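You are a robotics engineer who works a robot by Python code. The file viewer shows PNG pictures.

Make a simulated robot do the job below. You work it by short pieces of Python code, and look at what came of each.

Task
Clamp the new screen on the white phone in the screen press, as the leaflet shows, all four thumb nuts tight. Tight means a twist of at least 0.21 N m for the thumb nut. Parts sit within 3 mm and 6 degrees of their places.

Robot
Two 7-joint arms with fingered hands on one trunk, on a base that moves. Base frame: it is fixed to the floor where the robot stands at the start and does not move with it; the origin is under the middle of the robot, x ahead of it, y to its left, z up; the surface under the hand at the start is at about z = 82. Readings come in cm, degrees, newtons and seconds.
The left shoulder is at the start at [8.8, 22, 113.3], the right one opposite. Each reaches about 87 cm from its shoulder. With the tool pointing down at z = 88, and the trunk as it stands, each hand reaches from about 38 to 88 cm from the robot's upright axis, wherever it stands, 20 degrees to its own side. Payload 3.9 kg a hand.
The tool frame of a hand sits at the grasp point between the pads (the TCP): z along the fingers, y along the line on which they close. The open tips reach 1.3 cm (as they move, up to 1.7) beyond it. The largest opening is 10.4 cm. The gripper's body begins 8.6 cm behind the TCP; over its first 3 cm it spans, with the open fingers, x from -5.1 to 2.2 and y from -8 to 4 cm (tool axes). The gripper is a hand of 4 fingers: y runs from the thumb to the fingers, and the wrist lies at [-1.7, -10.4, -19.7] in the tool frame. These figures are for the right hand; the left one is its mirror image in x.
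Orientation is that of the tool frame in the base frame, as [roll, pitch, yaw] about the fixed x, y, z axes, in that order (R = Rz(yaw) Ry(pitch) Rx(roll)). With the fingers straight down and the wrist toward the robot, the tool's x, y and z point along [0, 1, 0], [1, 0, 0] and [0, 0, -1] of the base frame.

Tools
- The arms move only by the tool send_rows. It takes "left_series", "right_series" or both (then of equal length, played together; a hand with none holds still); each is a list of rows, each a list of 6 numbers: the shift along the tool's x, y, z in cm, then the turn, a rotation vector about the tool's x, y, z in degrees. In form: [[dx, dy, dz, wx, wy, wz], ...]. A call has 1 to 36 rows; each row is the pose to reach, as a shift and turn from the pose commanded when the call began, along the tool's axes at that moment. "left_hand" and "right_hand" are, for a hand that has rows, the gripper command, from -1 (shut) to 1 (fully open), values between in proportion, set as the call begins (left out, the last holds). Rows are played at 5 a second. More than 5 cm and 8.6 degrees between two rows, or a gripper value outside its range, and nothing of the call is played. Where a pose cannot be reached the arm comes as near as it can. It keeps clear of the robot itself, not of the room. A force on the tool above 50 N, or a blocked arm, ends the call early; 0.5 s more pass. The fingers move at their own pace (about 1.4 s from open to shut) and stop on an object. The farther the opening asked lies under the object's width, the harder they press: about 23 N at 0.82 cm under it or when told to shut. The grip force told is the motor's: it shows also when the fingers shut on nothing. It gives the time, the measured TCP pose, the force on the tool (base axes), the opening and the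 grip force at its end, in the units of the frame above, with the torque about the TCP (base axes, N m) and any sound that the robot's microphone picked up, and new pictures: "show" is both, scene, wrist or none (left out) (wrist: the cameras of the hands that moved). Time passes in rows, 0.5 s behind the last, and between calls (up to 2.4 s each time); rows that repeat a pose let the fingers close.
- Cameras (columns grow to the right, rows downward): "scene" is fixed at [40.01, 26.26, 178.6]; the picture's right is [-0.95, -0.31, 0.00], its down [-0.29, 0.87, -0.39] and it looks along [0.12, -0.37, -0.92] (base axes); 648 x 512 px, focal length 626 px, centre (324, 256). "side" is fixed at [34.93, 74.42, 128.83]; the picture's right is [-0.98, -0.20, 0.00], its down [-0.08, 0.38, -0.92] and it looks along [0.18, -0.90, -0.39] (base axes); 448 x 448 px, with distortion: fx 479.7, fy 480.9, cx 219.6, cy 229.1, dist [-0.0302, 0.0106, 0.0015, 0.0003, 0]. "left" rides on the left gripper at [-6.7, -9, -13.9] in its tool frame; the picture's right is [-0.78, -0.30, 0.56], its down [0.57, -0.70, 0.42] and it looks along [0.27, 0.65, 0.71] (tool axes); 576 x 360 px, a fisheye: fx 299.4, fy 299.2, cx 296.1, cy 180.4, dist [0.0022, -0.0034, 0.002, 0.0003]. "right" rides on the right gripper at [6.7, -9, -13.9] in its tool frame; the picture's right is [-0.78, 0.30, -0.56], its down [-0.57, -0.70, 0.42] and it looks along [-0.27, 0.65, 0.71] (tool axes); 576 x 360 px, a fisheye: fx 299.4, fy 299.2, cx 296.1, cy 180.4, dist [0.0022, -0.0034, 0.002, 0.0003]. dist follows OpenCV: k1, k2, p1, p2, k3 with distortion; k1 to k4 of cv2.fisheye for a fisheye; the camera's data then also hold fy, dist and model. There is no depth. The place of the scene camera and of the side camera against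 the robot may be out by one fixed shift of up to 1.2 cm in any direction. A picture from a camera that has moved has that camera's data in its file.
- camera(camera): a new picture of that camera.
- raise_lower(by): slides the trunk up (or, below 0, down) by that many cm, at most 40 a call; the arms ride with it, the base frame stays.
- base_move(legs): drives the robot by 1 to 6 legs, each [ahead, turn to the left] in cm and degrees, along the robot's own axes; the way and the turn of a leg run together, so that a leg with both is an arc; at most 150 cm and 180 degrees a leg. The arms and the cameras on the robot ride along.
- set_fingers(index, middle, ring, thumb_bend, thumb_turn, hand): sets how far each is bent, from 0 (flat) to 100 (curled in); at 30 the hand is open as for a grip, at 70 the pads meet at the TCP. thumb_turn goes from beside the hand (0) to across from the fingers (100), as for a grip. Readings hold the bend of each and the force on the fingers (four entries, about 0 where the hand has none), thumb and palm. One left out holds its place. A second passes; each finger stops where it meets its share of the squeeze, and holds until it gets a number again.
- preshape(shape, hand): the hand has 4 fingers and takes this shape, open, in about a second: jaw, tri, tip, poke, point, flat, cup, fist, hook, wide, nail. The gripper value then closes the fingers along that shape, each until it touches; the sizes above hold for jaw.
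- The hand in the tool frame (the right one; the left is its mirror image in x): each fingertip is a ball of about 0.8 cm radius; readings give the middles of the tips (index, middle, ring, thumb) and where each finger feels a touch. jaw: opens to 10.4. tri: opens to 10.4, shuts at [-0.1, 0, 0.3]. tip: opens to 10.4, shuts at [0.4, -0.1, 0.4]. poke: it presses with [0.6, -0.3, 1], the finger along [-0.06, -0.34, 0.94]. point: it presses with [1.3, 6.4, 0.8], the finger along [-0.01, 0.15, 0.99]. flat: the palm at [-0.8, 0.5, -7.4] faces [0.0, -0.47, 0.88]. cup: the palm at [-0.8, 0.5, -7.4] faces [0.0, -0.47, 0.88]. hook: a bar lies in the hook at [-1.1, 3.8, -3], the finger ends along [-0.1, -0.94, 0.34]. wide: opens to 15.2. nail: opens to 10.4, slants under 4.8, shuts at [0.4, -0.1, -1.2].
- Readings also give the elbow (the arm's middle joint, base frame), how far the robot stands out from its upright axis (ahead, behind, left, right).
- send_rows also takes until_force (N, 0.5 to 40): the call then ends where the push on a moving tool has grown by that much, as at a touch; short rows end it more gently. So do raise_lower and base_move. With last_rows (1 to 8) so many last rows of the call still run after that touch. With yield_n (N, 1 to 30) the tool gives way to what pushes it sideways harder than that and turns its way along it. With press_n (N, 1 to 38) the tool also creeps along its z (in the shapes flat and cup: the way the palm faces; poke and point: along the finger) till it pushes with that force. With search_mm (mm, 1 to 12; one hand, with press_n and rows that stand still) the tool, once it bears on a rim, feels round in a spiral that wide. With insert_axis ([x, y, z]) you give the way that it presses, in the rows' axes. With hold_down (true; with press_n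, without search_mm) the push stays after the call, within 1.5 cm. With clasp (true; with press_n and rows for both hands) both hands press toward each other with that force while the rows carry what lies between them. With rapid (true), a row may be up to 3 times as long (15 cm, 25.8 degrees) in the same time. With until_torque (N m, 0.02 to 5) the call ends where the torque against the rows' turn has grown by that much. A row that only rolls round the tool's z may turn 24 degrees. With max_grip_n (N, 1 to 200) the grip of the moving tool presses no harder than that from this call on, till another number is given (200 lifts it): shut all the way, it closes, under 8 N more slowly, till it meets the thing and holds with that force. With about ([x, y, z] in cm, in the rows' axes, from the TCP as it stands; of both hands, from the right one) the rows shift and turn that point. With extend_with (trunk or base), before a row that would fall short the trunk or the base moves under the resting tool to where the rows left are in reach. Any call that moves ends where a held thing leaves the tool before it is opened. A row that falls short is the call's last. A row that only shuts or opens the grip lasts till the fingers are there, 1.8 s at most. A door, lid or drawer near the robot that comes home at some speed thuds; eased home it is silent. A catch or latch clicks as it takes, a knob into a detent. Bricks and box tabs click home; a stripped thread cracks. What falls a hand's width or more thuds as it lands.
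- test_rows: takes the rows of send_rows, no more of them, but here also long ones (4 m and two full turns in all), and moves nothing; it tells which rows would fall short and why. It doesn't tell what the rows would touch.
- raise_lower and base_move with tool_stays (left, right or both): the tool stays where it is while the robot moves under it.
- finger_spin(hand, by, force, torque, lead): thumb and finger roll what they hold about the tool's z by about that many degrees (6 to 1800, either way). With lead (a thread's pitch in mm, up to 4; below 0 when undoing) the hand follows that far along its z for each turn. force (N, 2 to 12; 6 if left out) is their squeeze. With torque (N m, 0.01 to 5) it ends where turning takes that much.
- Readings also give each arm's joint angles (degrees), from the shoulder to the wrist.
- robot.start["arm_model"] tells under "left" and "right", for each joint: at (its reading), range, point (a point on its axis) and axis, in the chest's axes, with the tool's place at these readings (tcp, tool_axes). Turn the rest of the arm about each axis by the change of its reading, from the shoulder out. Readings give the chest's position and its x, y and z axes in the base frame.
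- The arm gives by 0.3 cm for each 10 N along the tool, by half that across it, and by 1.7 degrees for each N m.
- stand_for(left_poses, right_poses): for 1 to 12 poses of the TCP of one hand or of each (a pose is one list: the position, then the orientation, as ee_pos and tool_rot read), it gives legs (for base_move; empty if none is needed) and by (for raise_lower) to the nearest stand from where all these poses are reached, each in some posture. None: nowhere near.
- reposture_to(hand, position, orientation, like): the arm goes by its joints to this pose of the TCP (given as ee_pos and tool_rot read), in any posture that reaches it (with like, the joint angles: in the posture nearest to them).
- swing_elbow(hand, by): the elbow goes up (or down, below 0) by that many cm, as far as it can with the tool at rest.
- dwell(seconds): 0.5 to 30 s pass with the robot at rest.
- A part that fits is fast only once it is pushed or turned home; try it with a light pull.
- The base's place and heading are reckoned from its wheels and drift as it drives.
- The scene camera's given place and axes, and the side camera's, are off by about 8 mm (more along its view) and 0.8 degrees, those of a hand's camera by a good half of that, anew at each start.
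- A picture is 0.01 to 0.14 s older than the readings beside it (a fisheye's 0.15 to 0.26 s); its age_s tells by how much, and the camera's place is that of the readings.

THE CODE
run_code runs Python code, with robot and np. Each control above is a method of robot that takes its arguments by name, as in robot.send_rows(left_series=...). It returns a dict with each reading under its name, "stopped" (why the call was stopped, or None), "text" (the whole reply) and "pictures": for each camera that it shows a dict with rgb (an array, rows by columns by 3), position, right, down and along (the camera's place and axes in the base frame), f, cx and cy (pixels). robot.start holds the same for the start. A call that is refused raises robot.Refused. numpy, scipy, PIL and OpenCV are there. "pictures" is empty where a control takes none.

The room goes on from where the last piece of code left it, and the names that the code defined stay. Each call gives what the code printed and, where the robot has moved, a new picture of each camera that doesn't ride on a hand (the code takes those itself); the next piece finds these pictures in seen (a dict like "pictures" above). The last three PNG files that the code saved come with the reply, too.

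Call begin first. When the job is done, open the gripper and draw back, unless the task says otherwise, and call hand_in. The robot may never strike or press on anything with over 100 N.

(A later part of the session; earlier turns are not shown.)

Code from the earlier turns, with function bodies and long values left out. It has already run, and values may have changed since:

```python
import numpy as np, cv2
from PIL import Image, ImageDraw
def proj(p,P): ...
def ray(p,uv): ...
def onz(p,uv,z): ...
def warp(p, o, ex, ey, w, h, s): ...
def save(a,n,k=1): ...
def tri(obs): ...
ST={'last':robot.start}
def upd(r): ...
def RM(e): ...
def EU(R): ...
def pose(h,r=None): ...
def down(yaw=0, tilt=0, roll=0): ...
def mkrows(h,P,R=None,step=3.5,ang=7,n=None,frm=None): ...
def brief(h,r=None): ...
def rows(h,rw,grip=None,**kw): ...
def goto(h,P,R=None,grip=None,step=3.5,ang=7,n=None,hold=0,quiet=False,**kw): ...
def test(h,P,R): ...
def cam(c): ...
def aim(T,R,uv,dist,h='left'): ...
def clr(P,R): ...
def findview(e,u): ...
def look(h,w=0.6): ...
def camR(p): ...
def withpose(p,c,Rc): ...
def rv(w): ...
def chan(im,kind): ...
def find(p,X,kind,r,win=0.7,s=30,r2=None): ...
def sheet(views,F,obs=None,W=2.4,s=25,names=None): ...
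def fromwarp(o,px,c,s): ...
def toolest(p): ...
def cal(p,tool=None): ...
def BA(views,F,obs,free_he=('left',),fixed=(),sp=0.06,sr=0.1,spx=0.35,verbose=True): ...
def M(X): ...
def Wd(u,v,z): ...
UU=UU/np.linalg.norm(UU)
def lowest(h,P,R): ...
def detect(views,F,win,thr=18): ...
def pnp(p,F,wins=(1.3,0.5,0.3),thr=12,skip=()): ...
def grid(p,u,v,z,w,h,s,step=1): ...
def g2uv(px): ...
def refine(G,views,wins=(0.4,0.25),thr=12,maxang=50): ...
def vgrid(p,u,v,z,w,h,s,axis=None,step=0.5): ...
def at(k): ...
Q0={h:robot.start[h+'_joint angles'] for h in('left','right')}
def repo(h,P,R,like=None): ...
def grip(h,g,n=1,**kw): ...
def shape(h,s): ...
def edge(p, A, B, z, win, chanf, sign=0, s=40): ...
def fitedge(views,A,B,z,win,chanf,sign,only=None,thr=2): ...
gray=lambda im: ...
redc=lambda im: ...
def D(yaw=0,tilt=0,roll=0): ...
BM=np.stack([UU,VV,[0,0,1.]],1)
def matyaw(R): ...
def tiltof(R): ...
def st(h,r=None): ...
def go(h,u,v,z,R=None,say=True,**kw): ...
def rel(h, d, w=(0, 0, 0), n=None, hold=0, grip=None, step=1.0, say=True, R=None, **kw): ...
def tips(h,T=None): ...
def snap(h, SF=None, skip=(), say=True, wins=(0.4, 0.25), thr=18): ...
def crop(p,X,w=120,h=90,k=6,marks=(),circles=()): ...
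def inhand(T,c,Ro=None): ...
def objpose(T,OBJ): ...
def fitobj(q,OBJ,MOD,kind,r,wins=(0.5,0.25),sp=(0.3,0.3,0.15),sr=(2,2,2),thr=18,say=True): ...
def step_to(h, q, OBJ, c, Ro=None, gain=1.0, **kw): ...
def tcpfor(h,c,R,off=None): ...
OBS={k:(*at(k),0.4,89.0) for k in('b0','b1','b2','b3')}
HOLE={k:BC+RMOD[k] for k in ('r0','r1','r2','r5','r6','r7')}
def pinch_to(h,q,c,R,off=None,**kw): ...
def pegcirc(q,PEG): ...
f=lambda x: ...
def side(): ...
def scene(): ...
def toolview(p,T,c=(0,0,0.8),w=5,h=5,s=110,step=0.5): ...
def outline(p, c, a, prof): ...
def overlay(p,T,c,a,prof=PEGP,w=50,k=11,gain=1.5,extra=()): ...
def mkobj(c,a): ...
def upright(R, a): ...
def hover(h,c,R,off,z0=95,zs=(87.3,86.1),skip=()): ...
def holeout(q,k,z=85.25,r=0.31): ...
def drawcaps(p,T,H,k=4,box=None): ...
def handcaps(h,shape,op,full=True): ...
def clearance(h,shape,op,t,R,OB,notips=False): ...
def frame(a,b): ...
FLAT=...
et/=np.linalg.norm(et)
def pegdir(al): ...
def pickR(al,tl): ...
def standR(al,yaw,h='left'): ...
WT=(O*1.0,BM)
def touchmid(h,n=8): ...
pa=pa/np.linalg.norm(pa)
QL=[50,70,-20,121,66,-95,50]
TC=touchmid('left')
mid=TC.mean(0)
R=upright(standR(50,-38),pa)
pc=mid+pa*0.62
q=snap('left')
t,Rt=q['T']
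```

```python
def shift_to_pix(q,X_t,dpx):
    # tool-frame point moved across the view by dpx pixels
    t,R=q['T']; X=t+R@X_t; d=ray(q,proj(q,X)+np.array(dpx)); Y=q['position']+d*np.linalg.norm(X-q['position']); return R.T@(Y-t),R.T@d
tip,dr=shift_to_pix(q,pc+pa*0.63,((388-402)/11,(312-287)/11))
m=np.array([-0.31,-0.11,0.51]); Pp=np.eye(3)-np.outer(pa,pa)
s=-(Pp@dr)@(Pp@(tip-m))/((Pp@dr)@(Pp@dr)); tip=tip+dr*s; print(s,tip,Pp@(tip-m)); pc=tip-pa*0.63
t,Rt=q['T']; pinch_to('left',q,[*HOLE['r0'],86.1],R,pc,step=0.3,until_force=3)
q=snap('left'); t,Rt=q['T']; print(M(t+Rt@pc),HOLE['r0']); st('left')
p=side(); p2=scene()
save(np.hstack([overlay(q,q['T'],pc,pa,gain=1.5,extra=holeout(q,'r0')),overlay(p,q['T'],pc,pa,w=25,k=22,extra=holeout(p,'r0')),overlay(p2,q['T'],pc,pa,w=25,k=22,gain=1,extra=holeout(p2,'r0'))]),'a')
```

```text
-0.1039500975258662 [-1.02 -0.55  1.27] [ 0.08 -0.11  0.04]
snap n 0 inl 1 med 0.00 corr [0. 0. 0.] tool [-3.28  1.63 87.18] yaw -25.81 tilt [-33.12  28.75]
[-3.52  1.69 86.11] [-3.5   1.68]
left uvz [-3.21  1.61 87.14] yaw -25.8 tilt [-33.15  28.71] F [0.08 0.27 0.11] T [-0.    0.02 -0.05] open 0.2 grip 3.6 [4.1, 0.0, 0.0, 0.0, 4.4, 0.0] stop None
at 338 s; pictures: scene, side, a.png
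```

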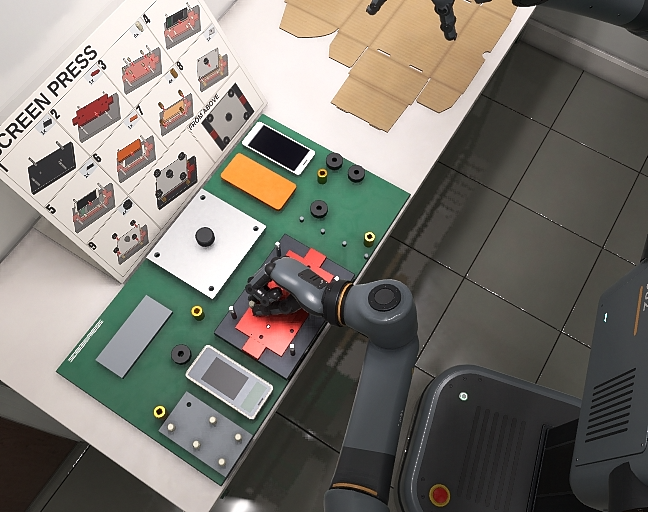

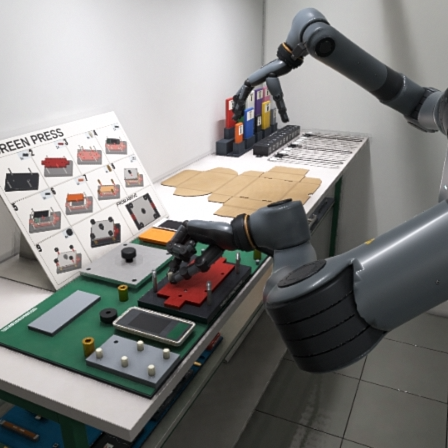

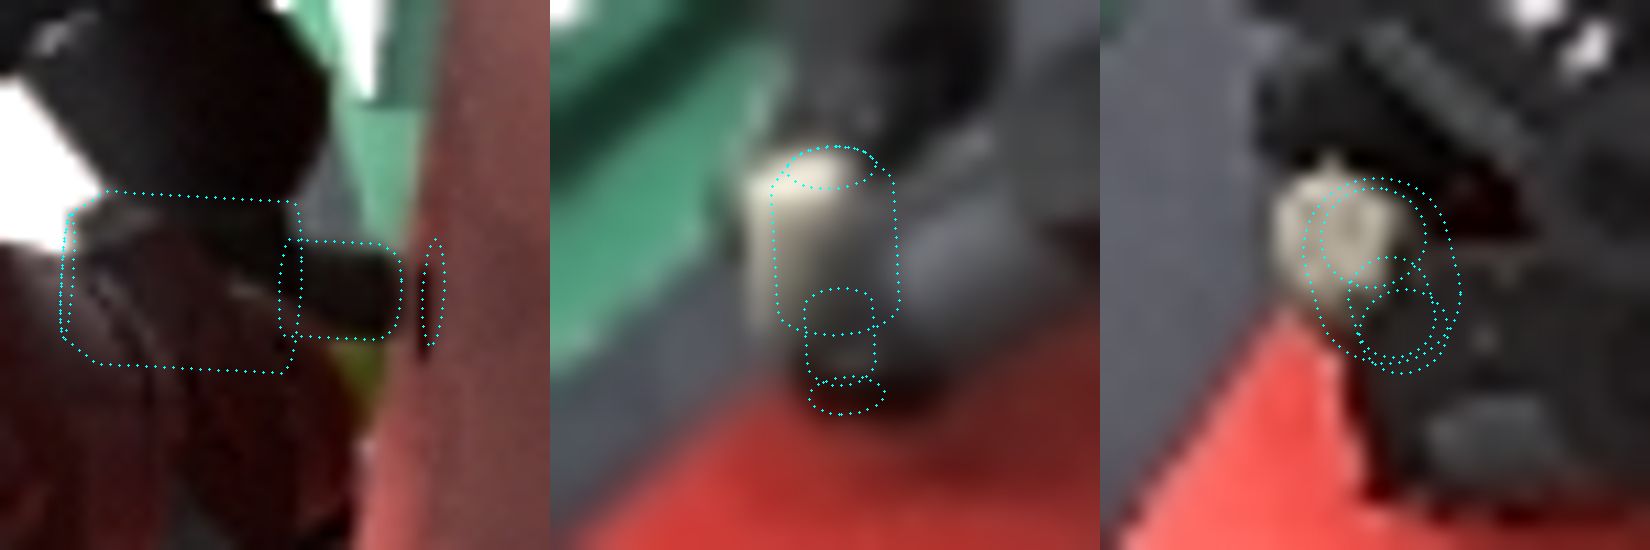

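```python
pc=pc+dr*0.18
t,Rt=q['T']; e_w=M(t+Rt@et)-M(t); e_w[2]=0; e_w/=np.linalg.norm(e_w)
tgt=np.r_[HOLE['r0'],86.0]-e_w*0.04
pinch_to('left',q,tgt,R,pc,step=0.3)
q=snap('left'); t,Rt=q['T']; print(M(t+Rt@pc),tgt)
p=side(); p2=scene()
A=np.hstack([overlay(q,q['T'],pc,pa,gain=1.8,extra=holeout(q,'r0')),overlay(p,q['T'],pc,pa,w=25,k=22,extra=holeout(p,'r0')),overlay(p2,q['T'],pc,pa,w=25,k=22,gain=1,extra=holeout(p2,'r0'))])
save(A,'a')
```

```text
snap n 0 inl 1 med 0.00 corr [0. 0. 0.] tool [-3.14  1.48 87.07] yaw -25.81 tilt [-33.13  28.73]
[-3.48  1.69 85.97] [-3.52  1.64 86.  ]
at 340 s; pictures: scene, side, a.png
```

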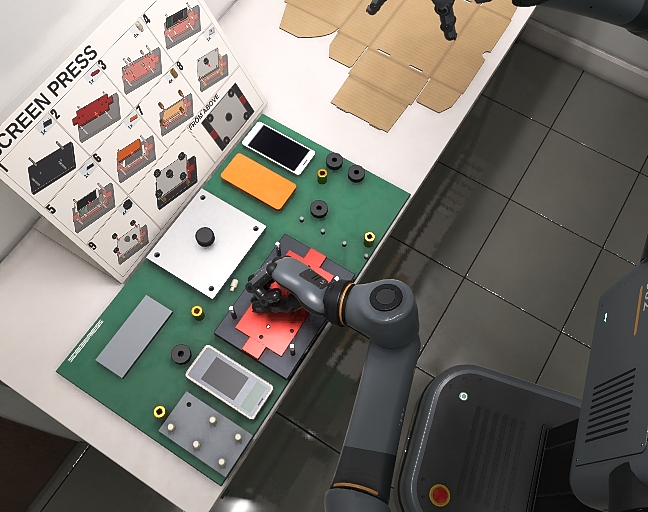

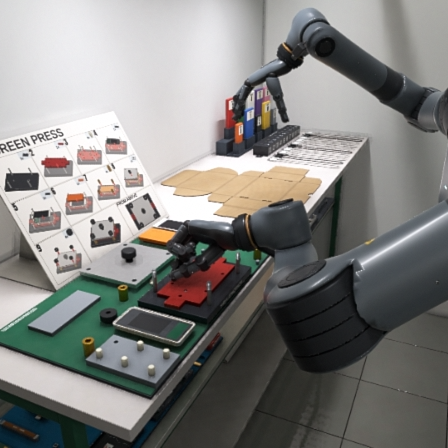

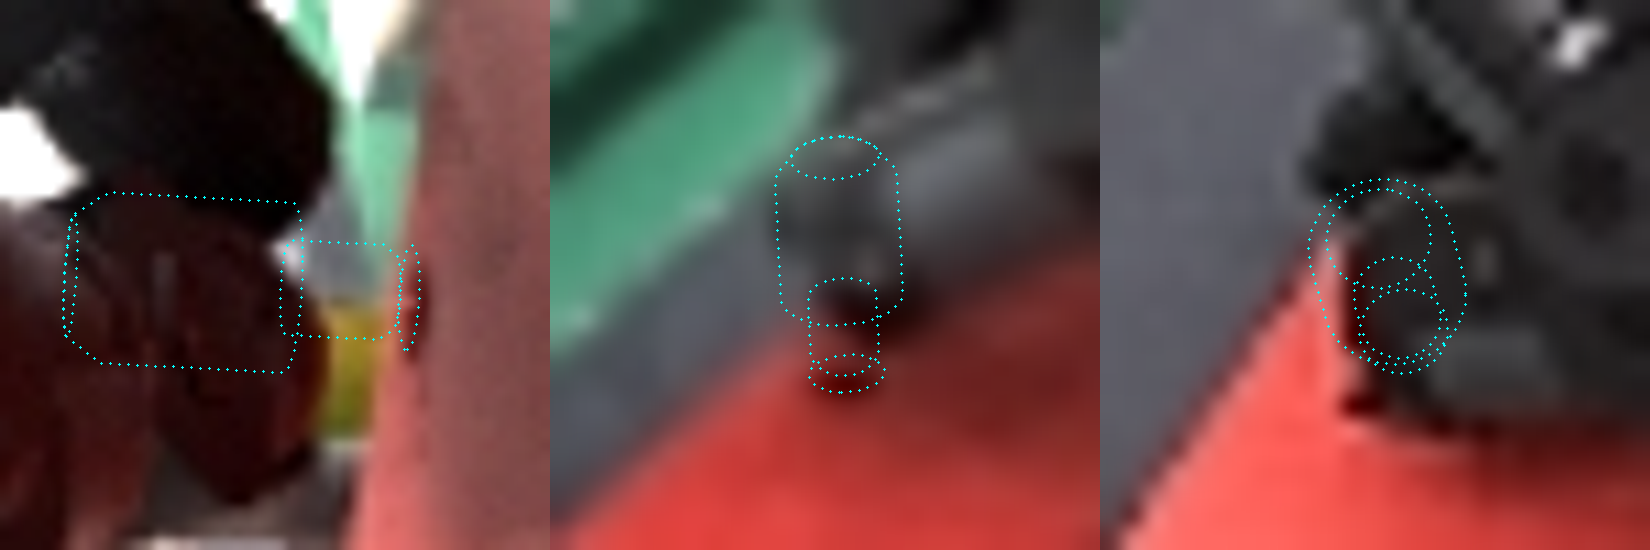

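```python
st('left'); rel('left',[0,0,10],step=2,grip=-0.5,say=False)
p=scene(); X=onz(p,(234,285),83.45); print(M(X))
R=D(0,10); goto('left',aim(X,R,(450,250),26),R,quiet=True); st('left')
qa=snap('left')
R=D(-60,5); goto('left',aim(X,R,(450,250),26),R,quiet=True); st('left')
qb=snap('left')
u,v,_=M(X)
save(np.hstack([grid(x,u,v,83.45,6,6,80,0.5) for x in (qa,qb,p)]),'a')
```

```text
left uvz [-3.13  1.53 87.16] yaw -25.8 tilt [-33.15  28.71] F [-0.07 -0.7   0.27] T [0.01 0.02 0.  ] open 0.07 grip 1.1 [0.1, 0.0, 0.0, 0.1, 0.0, 0.0] stop None
[-1.7   7.03 83.45]
left uvz [-9.15 11.38 94.22] yaw -0.4 tilt [  0.34 -10.05] F [-0.42 -0.82 -0.8 ] T [-0.02  0.01 -0.01] open 2.38 grip 0.1 [0.0, 0.0, 0.0, 0.1, 0.0, 0.1] stop None
snap n 9 inl 6 med 0.14 corr [ 0.05  0.14 -0.02] tool [-9.07 11.55 94.08] yaw -0.42 tilt [ 0.23 -9.93]
left uvz [-2.49 15.47 94.36] yaw -59.8 tilt [-4.47 -2.25] F [0.44 0.31 0.6 ] T [-0.03 -0.01 -0.02] open 2.38 grip 0.0 [0.0, 0.1, 0.0, 0.0, 0.0, 0.0] stop None
snap n 12 inl 10 med 0.26 corr [ 0.17 -0.02  0.  ] tool [-2.23 15.35 94.38] yaw -59.83 tilt [-4.43 -2.29]
at 347 s; pictures: scene, side, a.png
```

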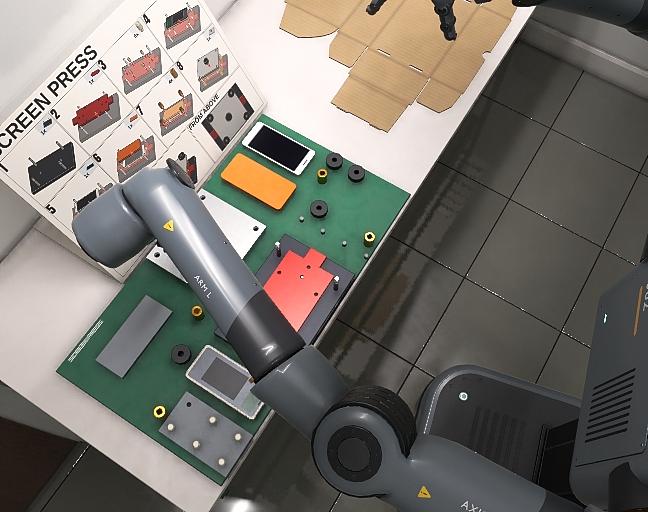

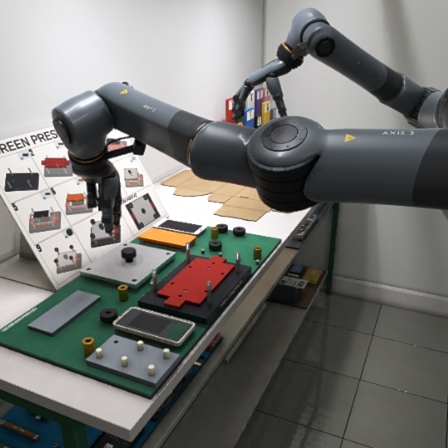

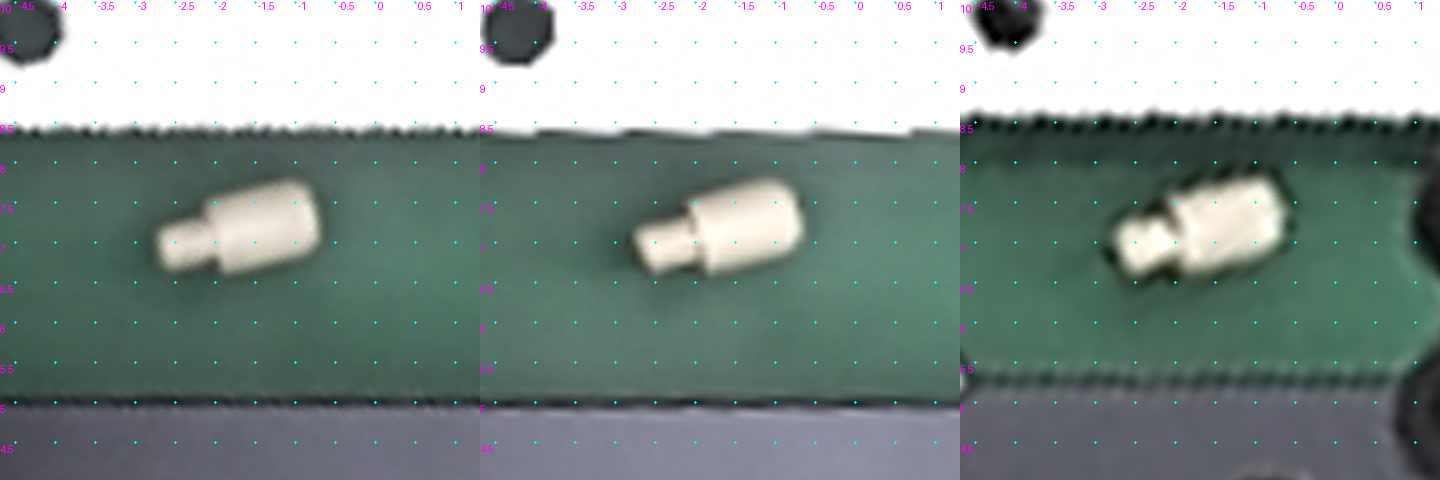

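```python
rel('left',[0,-6,10],step=3,say=False)
repo('left',[56,30,108],down(0),Q0['left'])
shape('right','tip'); r=grip('right',-0.45,8); print(r['right_opening'],r['right_fingertips'])
sh=np.array([-2.02,7.08,83.45]); la=np.array([-0.968,-0.25,0])
a=np.hstack([overlay(x,WT,sh,la,gain=1,w=44,k=10) for x in (qa,qb)])
mir=np.array([-1,1,1])
offR=np.array([0.45,-0.08,0.35])
cen=np.array([-1.72,7.08,83.95])
for y in (80,85,90):
    R=D(y); P=tcpfor('right',cen,R,offR); print(y,clearance('right','tip',2.8,P,R,{**OBS,**FLAT,'top':(-5.6,9.4,8.33,21.5,84.45),'table':(-31,100,-9,60,80)}),test('right',P,R).split('\n')[0][:100], M(P+np.array(r['right_fingertips'])[[0,3]]@R.T))
save(a,'a')
```

```text
left pos [ 55.92  30.04 107.97] rot [179.7  -0.1  90. ] F [ 0.3 -0.9 -0.2] T [0.   0.02 0.02] open 2.38 grip 0.1 ff [0.1, 0.1, 0.0, 0.1, 0.1, 0.0] stop None
[35.5, 77.9, -12.0, 122.4, 68.8, -86.3, 44.2] [19.02, 48.94, 111.77]
2.9 [[0.87, 2.09, 0.44], [-1.14, -0.29, -4.63], [-3.05, -0.66, -5.35], [0.01, -2.32, 0.34]]
80 (0.34, 'top', [-0.0, -2.3, 0.3]) every row is in reach [[-3.93  7.04 83.86]
 [ 0.56  7.12 83.96]]
85 (0.14, 'top', [-0.0, -2.3, 0.3]) every row is in reach [[-3.92  6.85 83.86]
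 [ 0.55  7.32 83.96]]
90 (-0.05, 'top', [-0.0, -2.4, -0.0]) every row is in reach [[-3.89  6.66 83.86]
 [ 0.52  7.52 83.96]]
at 355 s; pictures: scene, side, a.png
```

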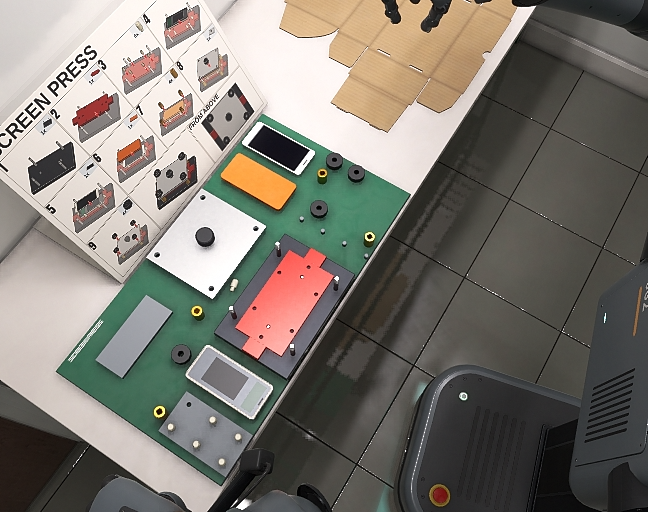

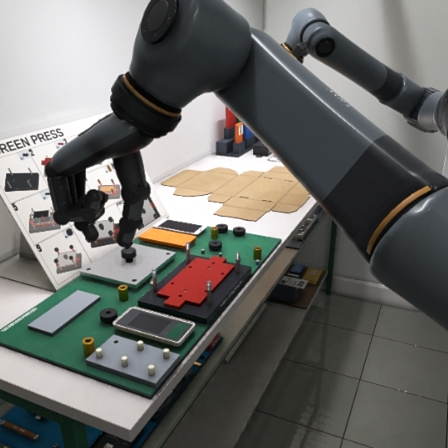

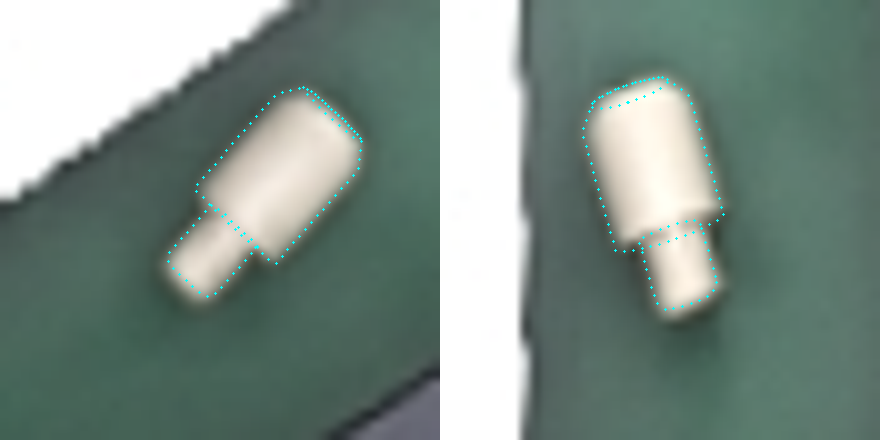

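```python
R=D(86); cen=np.array([-1.72,7.06,83.9])
repo('right',[58,-24,104],down(30),[59,67,-17,117,70,-104,80])
goto('right',tcpfor('right',[cen[0],cen[1],96],R,offR),R,grip=-0.48,quiet=True)
q=hover('right',cen,R,offR,z0=94,zs=(86.5,85.4)); st('right'); print(ST['last']['right_fingertips'],tips('right',q['T']),ST['last']['right_joint angles'])
tp=tips('right',q['T'])
save(np.hstack([overlay(q,WT,sh,la,gain=1.2,w=100,k=6),np.array(Image.fromarray(q['rgb']).resize((960,600)))]),'a')
```

```text
right pos [ 58.   -23.98 104.04] rot [179.9  -0.2 120.1] F [-0.6  0.2 -0.3] T [ 0.02 -0.01 -0.03] open 2.9 grip 0.1 ff [0.0, 0.0, 0.0, 0.0, 0.1, 0.0] stop None
[46.8, 80.5, -30.5, 117.1, 84.4, -67.4, 17.5] [20.69, -48.66, 114.38]
snap n 5 inl 5 med 0.20 corr [ 0.05 -0.03  0.05] tool [-1.74  7.48 86.89] yaw 85.92 tilt [-0.11  0.12]
snap n 5 inl 5 med 0.11 corr [-0.04 -0.06  0.02] tool [-1.76  7.51 85.79] yaw 85.84 tilt [ 0.11 -0.32]
point at [-1.71  7.06 85.45] err [ 0.01 -0.  ]
right uvz [-1.68  7.65 85.89] yaw 86.0 tilt [ 0.08 -0.31] F [ 0.14 -0.16  0.03] T [-0.01 -0.   -0.03] open 2.75 grip 0.1 [0.0, 0.0, 0.0, 0.1, 0.0, 0.0] stop None
[[0.98, 1.98, 0.33], [-1.14, -0.29, -4.63], [-3.05, -0.66, -5.35], [0.09, -2.2, 0.32]] [[-3.81  6.68 85.46]
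 [-1.4   8.66 90.42]
 [-0.89 10.54 91.13]
 [ 0.43  7.26 85.48]] [58.2, 38.1, -51.8, 83.3, 83.5, -62.2, -26.5]
at 366 s; pictures: scene, side, a.png
```

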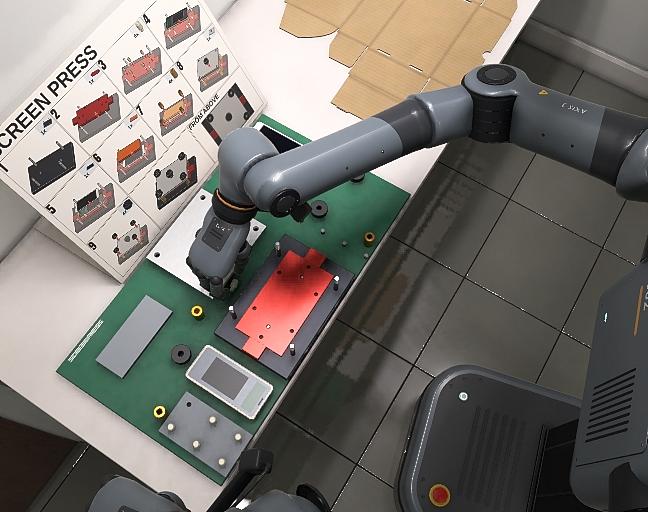

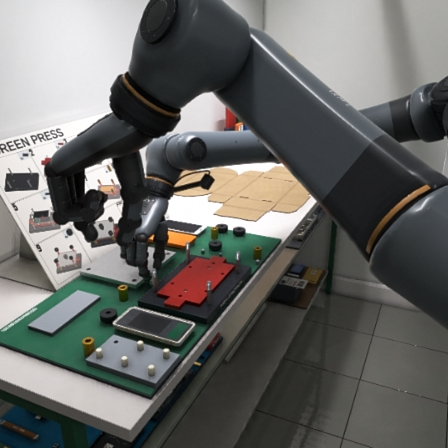

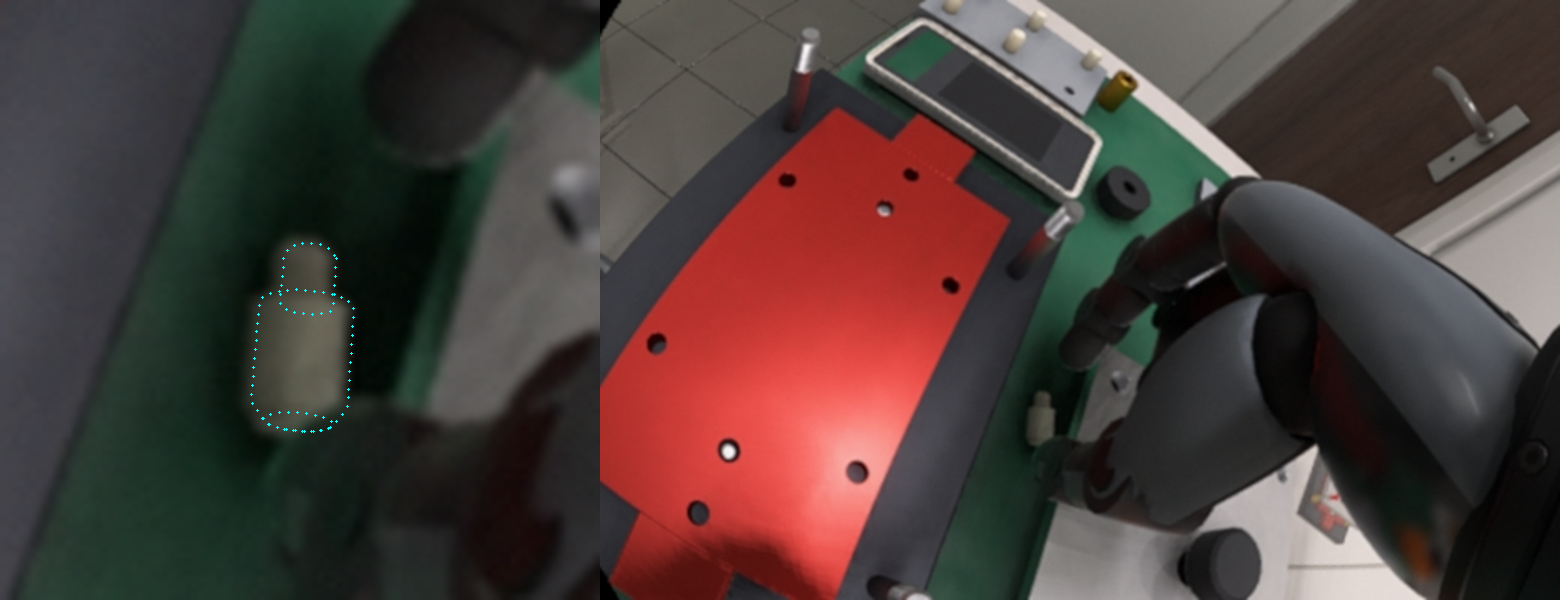

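```python
pinch_to('right',q,[-1.72,7.04,84.4],R,offR,step=0.2,until_force=3)
r=rel('right',[0,0,-0.7],step=0.05,until_force=2.2); print(r.get('right_touch'))
q=snap('right'); t,Rt=q['T']; print(M(t+Rt@offR),tips('right',q['T']))
r=grip('right',-1,10,max_grip_n=3); st('right'); print(r['right_fingertips'],r.get('right_touch'))
qg=snap('right'); t,Rt=qg['T']; pc=Rt.T@(Wd(*sh)-t); pa=Rt.T@BM@la
r=rel('right',[0,0,0.6],step=0.2,hold=1); print(r['right_fingertips'],r.get('right_touch'))
q=snap('right')
save(np.hstack([overlay(qg,WT,sh,la,gain=1.8,w=70,k=8),overlay(q,q['T'],pc,pa,gain=1.8,w=70,k=8)]),'a')
```

```text
right uvz [-1.69  7.49 84.06] yaw 86.1 tilt [-0.19  0.21] F [-0.63  0.05  0.2 ] T [ 0.   -0.01  0.02] open 2.75 grip 0.0 [0.1, 0.0, 0.0, 0.0, 0.6, 0.1] stop None
[None, None, None, [0.41, -2.65, 1.29]]
snap n 5 inl 4 med 0.22 corr [-0.   -0.   -0.02] tool [-1.71  7.51 84.07] yaw 85.92 tilt [-0.07  0.1 ]
[-1.66  7.06 83.72] [[-3.75  6.67 83.74]
 [-1.33  8.62 88.71]
 [-0.82 10.5  89.43]
 [ 0.48  7.27 83.75]]
right uvz [-1.67  7.49 84.06] yaw 86.0 tilt [-0.19  0.11] F [ 0.2  -0.16  1.5 ] T [-0.02  0.01 -0.01] open 1.67 grip 2.7 [2.6, 0.0, 0.1, 0.0, 3.6, 0.0] stop None
[[0.78, 1.43, 0.38], [-1.1, -0.31, -5.05], [-3.09, -0.65, -5.86], [0.04, -1.69, 0.29]] [[0.72, 0.83, 0.68], None, None, [0.03, -1.15, 0.43]]
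snap n 5 inl 4 med 0.21 corr [-0.   -0.01 -0.02] tool [-1.69  7.51 84.08] yaw 85.90 tilt [-0.15  0.12]
right uvz [-1.7   7.7  84.54] yaw 86.0 tilt [-0.19  0.11] F [-0.56  0.17  0.6 ] T [-0.05  0.01 -0.04] open 1.46 grip 2.9 [0.1, 0.1, 0.0, 0.0, 0.4, 0.0] stop None
[[0.83, 1.0, 0.37], [-1.08, -0.21, -5.18], [-2.96, -0.6, -5.97], [0.05, -1.46, 0.2]] [None, None, None, [0.0, -0.87, 0.5]]
snap n 5 inl 5 med 0.14 corr [ 0.04 -0.09  0.04] tool [-1.67  7.53 84.56] yaw 85.87 tilt [-0.11  0.14]
at 376 s; pictures: scene, side, a.png
```

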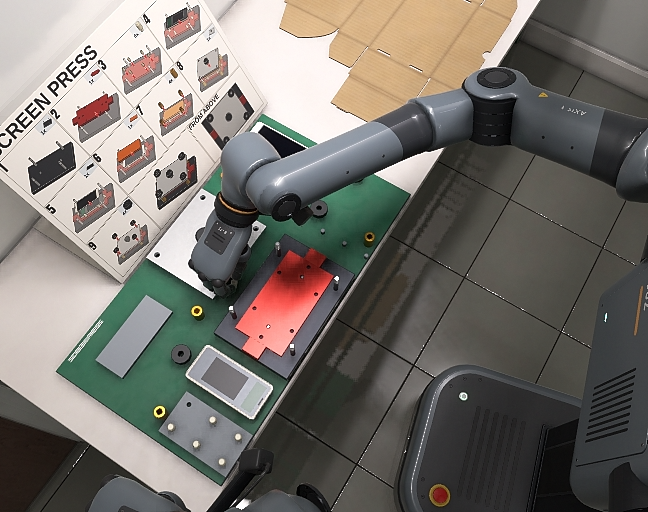

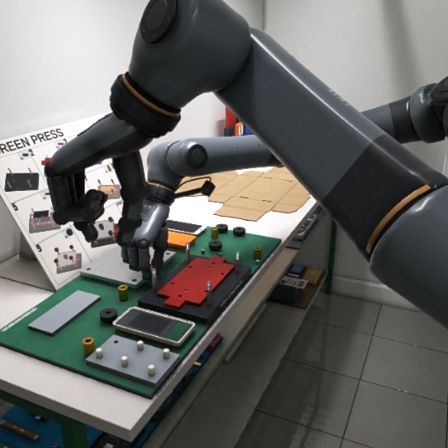

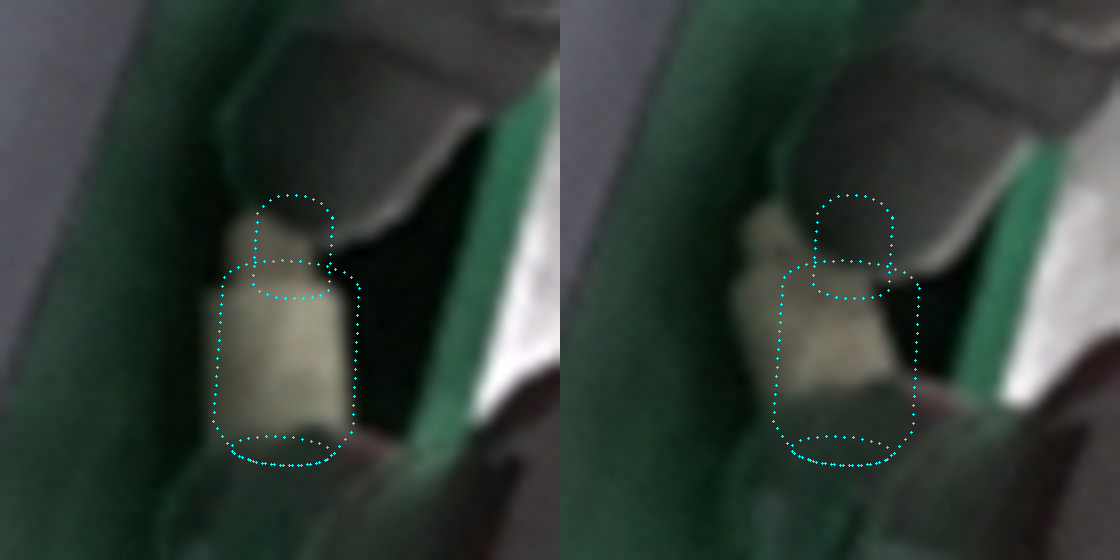

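```python
q=snap('right'); st('right'); r=ST['last']; print(r['right_fingertips'],r.get('right_touch'))
p=side(); p2=scene()
X=Wd(-1.7,7.06,83.6)
save(np.hstack([np.clip(crop(q,X,70,70,8)*1.8,0,255).astype(np.uint8),crop(p,X,35,35,16),crop(p2,X,35,35,16)]),'a')
```

```text
snap n 5 inl 5 med 0.16 corr [ 0.04 -0.08  0.04] tool [-1.67  7.53 84.57] yaw 85.87 tilt [-0.11  0.16]
right uvz [-1.7   7.7  84.56] yaw 86.0 tilt [-0.19  0.21] F [0.13 0.33 0.28] T [0.01 0.03 0.01] open 0.92 grip 2.6 [1.0, 0.0, 0.0, 0.0, 1.1, 0.0] stop None
[[0.76, 0.85, 0.31], [-1.08, -0.21, -5.18], [-2.96, -0.6, -5.97], [0.03, -1.34, 0.28]] [[0.71, 0.59, 0.91], None, None, [0.02, -0.81, 0.48]]
at 376 s; pictures: scene, side, a.png
```

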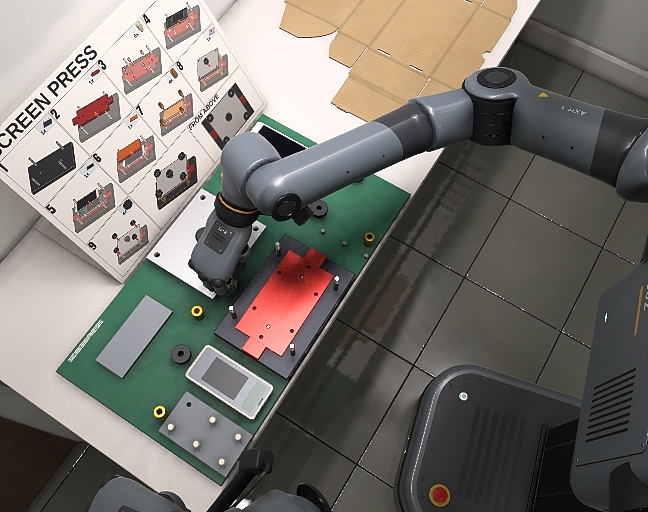

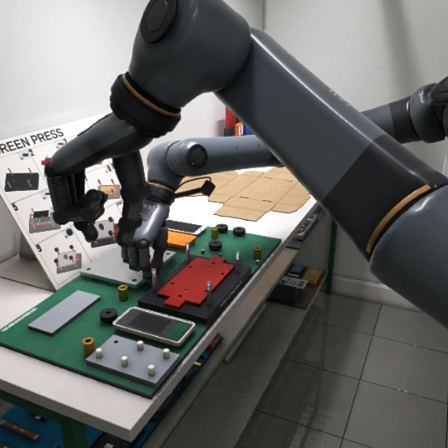

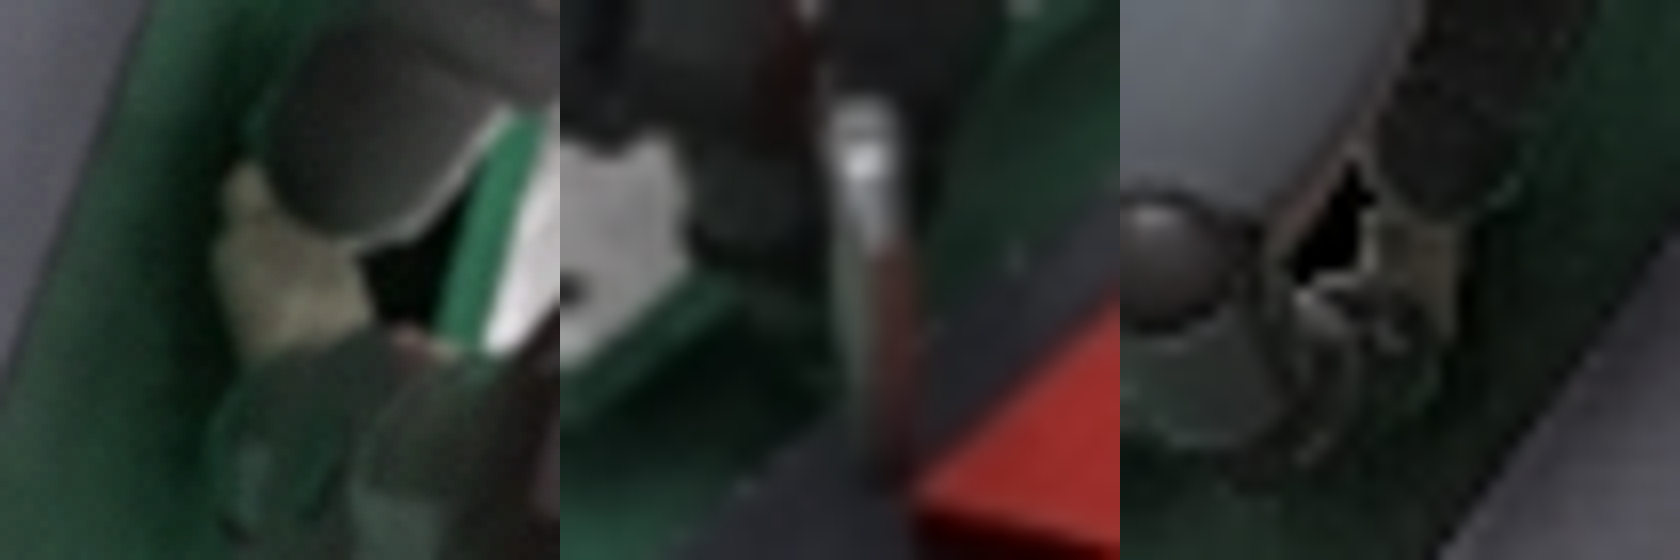

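```python
rel('right',[0,0,-0.1],n=1,hold=6,grip=-0.45)
rel('right',[0,0,5],step=1)
q=snap('right')
go('right',3,9.5,93,D(80,8)); q2=snap('right')
save(np.hstack([np.clip(grid(x,-1.7,6.8,83.3,6,6,90,0.5)*1.3,0,255).astype(np.uint8) for x in (q,q2)]),'a')
```

```text
right uvz [-1.75  7.61 84.58] yaw 86.0 tilt [-0.19  0.11] F [-0.05  0.02 -0.03] T [-0.01 -0.01 -0.02] open 2.66 grip 0.1 [0.0, 0.0, 0.0, 0.1, 0.1, 0.1] stop None
right uvz [-1.76  7.41 89.44] yaw 86.1 tilt [-0.19  0.21] F [ 0.02 -0.51 -0.1 ] T [-0.04 -0.01 -0.01] open 2.66 grip 0.0 [0.1, 0.1, 0.1, 0.1, 0.0, 0.0] stop None
snap n 8 inl 5 med 0.43 corr [0.02 0.07 0.04] tool [-1.74  7.5  89.45] yaw 85.93 tilt [-0.12  0.17]
right uvz [ 2.98  9.81 93.23] yaw 80.0 tilt [ 7.95 -1.4 ] F [-0.31  0.44  0.5 ] T [-0.02 -0.04 -0.01] open 2.67 grip 0.0 [0.0, 0.1, 0.0, 0.1, 0.1, 0.0] stop None
snap n 14 inl 14 med 0.32 corr [ 0.01 -0.06 -0.1 ] tool [ 2.98  9.66 93.14] yaw 80.02 tilt [ 7.95 -1.33]
at 381 s; pictures: scene, side, a.png
```

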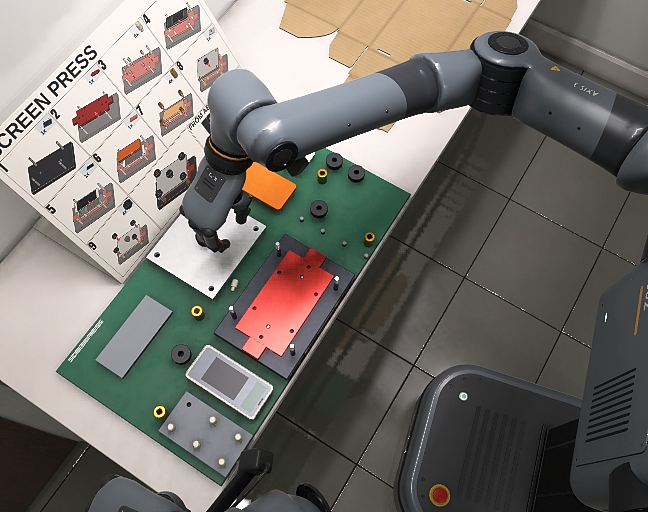

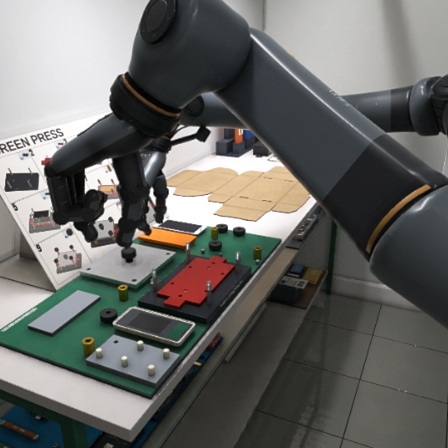

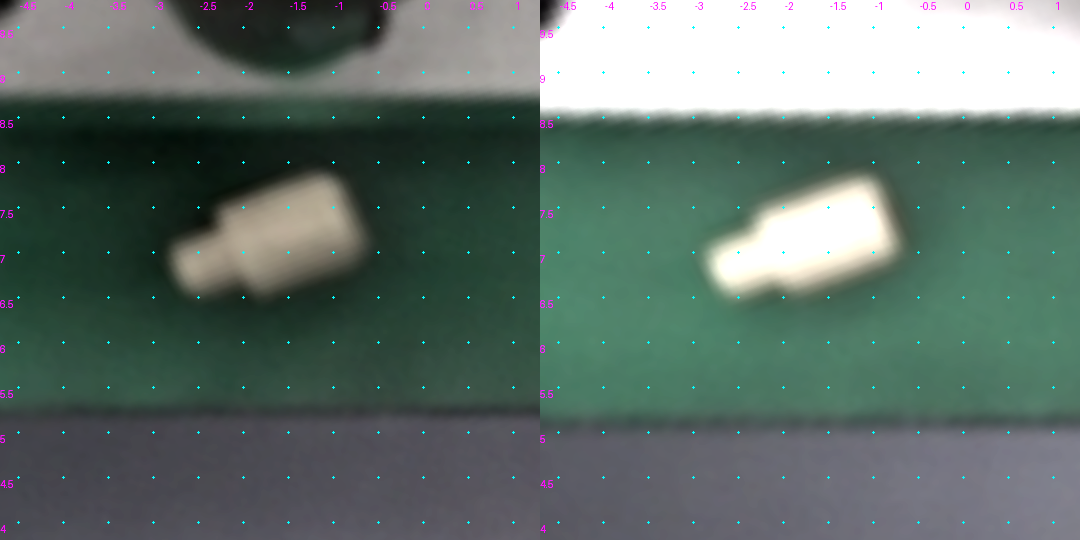

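```python
r=grip('right',-0.1,5); print(r['right_opening'],r['right_fingertips'])
IDX=np.array([0.95,3.05,0.4]); R=D(80)
P=tcpfor('right',[-4.0,7.05,83.85],R,IDX); print(clearance('right','tip',4.7,P,R,{**OBS,**FLAT,'top':(-5.6,9.4,8.33,21.5,84.45),'table':(-31,100,-9,60,80)}),M(P+np.array(r['right_fingertips'])[[0,3]]@R.T))
q=hover('right',np.array([-4.0,7.05]),R,IDX,z0=92,zs=(86,84.6))
pinch_to('right',q,[-4.0,7.05,83.85],R,IDX,step=0.1,until_force=2.5); st('right')
ims=[]
for i in range(3):
    rel('right',[0.8,-0.12,0],step=0.12,until_force=3,say=False)
    q=snap('right',say=False); print(tips('right',q['T'])[[0,3]].tolist())
    ims.append(np.clip(grid(q,-1,6.8,83.3,7,5,70,0.5)*1.8,0,255).astype(np.uint8))
save(np.hstack(ims),'a')
```

```text
4.48 [[0.98, 2.97, 0.36], [-1.1, -0.29, -4.64], [-3.01, -0.74, -5.38], [0.03, -3.22, 0.25]]
(0.43, 'top', [1.0, 3.5, -0.3]) [[-3.93  7.01 83.89]
 [ 2.33  6.87 84.  ]]
snap n 6 inl 4 med 0.37 corr [ 0.02 -0.03 -0.01] tool [-0.66  7.45 86.25] yaw 80.00 tilt [ 0.4  -0.05]
snap n 5 inl 4 med 0.17 corr [ 0.04 -0.03 -0.04] tool [-0.82  7.4  84.96] yaw 79.95 tilt [-0.35 -0.04]
point at [-4.    6.99 84.58] err [ 0.   -0.06]
right uvz [-0.84  7.63 84.26] yaw 80.1 tilt [-0.05  0.31] F [ 0.89 -1.12 -0.2 ] T [-0.01  0.04 -0.02] open 4.46 grip 0.0 [0.0, 0.1, 0.0, 0.1, 0.1, 0.0] stop None
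[[-3.1344014472917956, 6.959708819983835, 83.97422812625229], [3.1263025554049833, 6.813217350876121, 84.08747846883543]]
[[-2.3679610934147277, 6.83540951013109, 83.929202973101], [3.893032175790405, 6.7031372679644035, 84.04395199017844]]
[[-1.5363480322127736, 6.706970089188665, 83.91149805584585], [4.7244782355951385, 6.563123933159591, 84.02132850573177]]
at 397 s; pictures: scene, side, a.png
```

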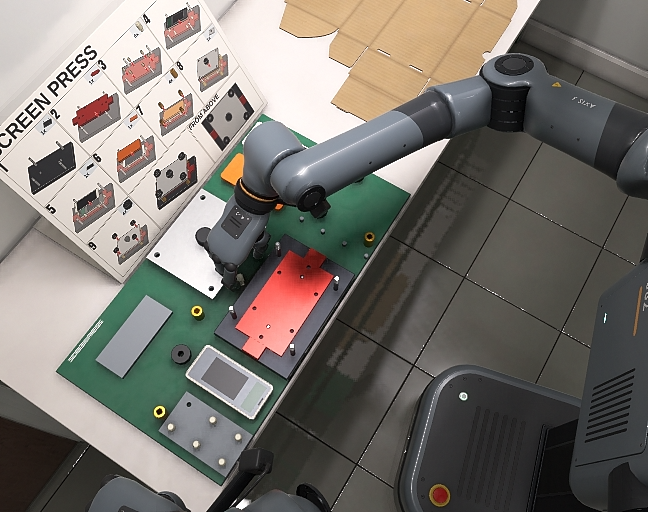

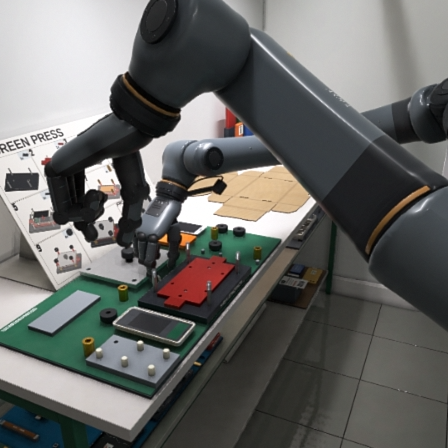

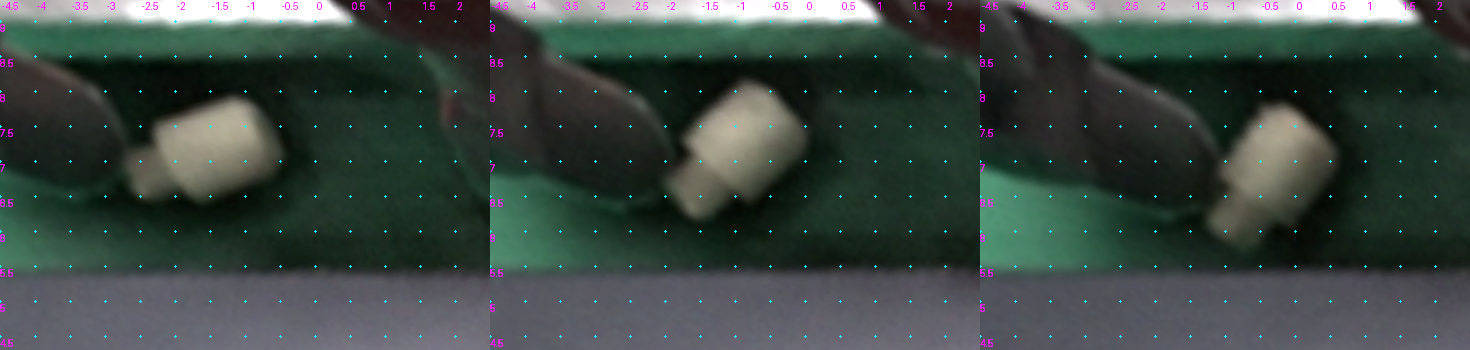

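```python
rel('right',[-0.45,-0.5,0],step=0.2,until_force=3,say=False)
rel('right',[0.85,-0.05,0],step=0.1,until_force=3,say=False)
q=snap('right',say=False); print(tips('right',q['T'])[[0,3]].round(2).tolist())
a=np.clip(grid(q,0,6.8,83.3,5,5,90,0.5)*1.8,0,255).astype(np.uint8)
rel('right',[-0.3,0,0],say=False); rel('right',[0,0,6],step=1,say=False)
go('right',5,9.5,93,D(80,8)); q2=snap('right'); p2=scene()
save(np.hstack([a,grid(q2,0,6.8,83.3,5,5,90,0.5),grid(p2,0,6.8,83.3,5,5,90,0.5)]),'a')
```

```text
[[-1.14, 6.18, 83.93], [5.13, 6.04, 84.04]]
right uvz [ 4.87  9.49 93.03] yaw 80.1 tilt [ 8.25 -1.44] F [0.17 0.14 0.3 ] T [-0.   -0.03  0.  ] open 4.47 grip 0.0 [0.0, 0.0, 0.0, 0.0, 0.1, 0.0] stop None
snap n 14 inl 11 med 0.34 corr [-0.03 -0.01  0.  ] tool [ 4.83  9.39 93.  ] yaw 80.06 tilt [ 8.14 -1.41]
at 404 s; pictures: scene, side, a.png
```

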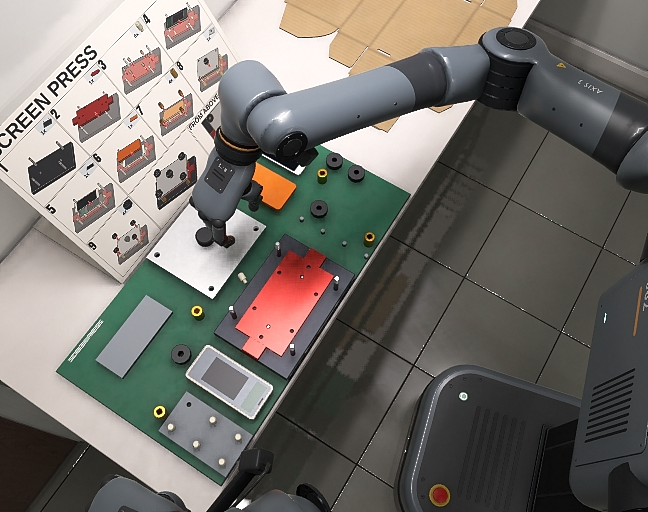

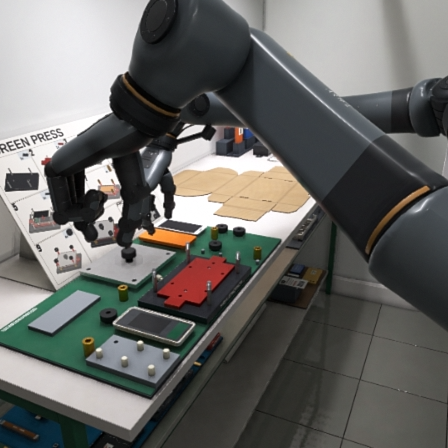

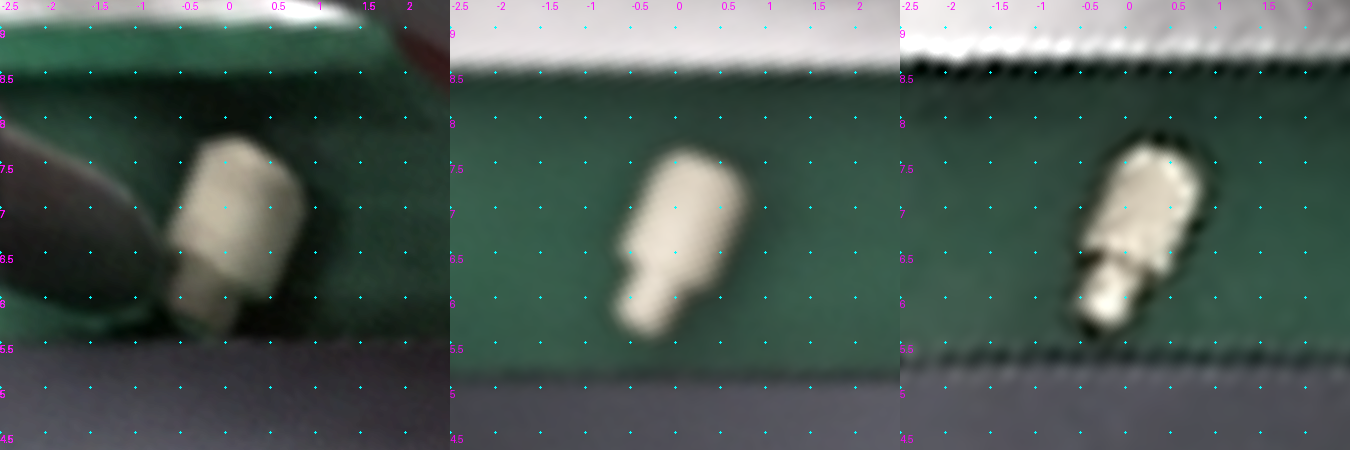

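```python
rel('right',[6,-6,10],step=3,say=False)
QR=[30,80,0,123,70,-90,40]
repo('right',[48,-42,108],down(-10),QR)
R=D(-20); goto('left',aim(Wd(-20,15,83.6),R,(440,200),26),R,quiet=True); st('left')
qa=snap('left'); p2=scene()
vs=[qa,dict(p2)]
FLAT['table']=(-31.5,100,-9,60,82.8)
save(np.hstack([grid(x,-21.5,15.5,83.65,7,7,80,0.5) for x in vs]+[vgrid(qa,-21.5,12.9,83.5,5,7,80,UU,0.25)]),'a')
```

```text
right pos [ 48.08 -42.07 108.03] rot [179.8  -0.1  80.2] F [-0.3 -0.6 -0.4] T [ 0.02 -0.03 -0.01] open 4.47 grip 0.1 ff [0.1, 0.1, 0.0, 0.1, 0.0, 0.0] stop None
[-3.5, 78.2, 29.5, 127.1, 71.5, -89.2, 37.9] [8.66, -50.85, 109.04]
left uvz [-28.83  16.81  93.48] yaw -19.6 tilt [-0.13 -0.06] F [0.7  0.07 0.  ] T [ 0.01 -0.01  0.02] open 2.38 grip 0.0 [0.0, 0.1, 0.0, 0.1, 0.0, 0.0] stop None
snap n 5 inl 5 med 0.18 corr [ 0.07  0.06 -0.06] tool [-28.76  16.82  93.46] yaw -19.72 tilt [-0.1  -0.04]
at 411 s; pictures: scene, side, a.png
```

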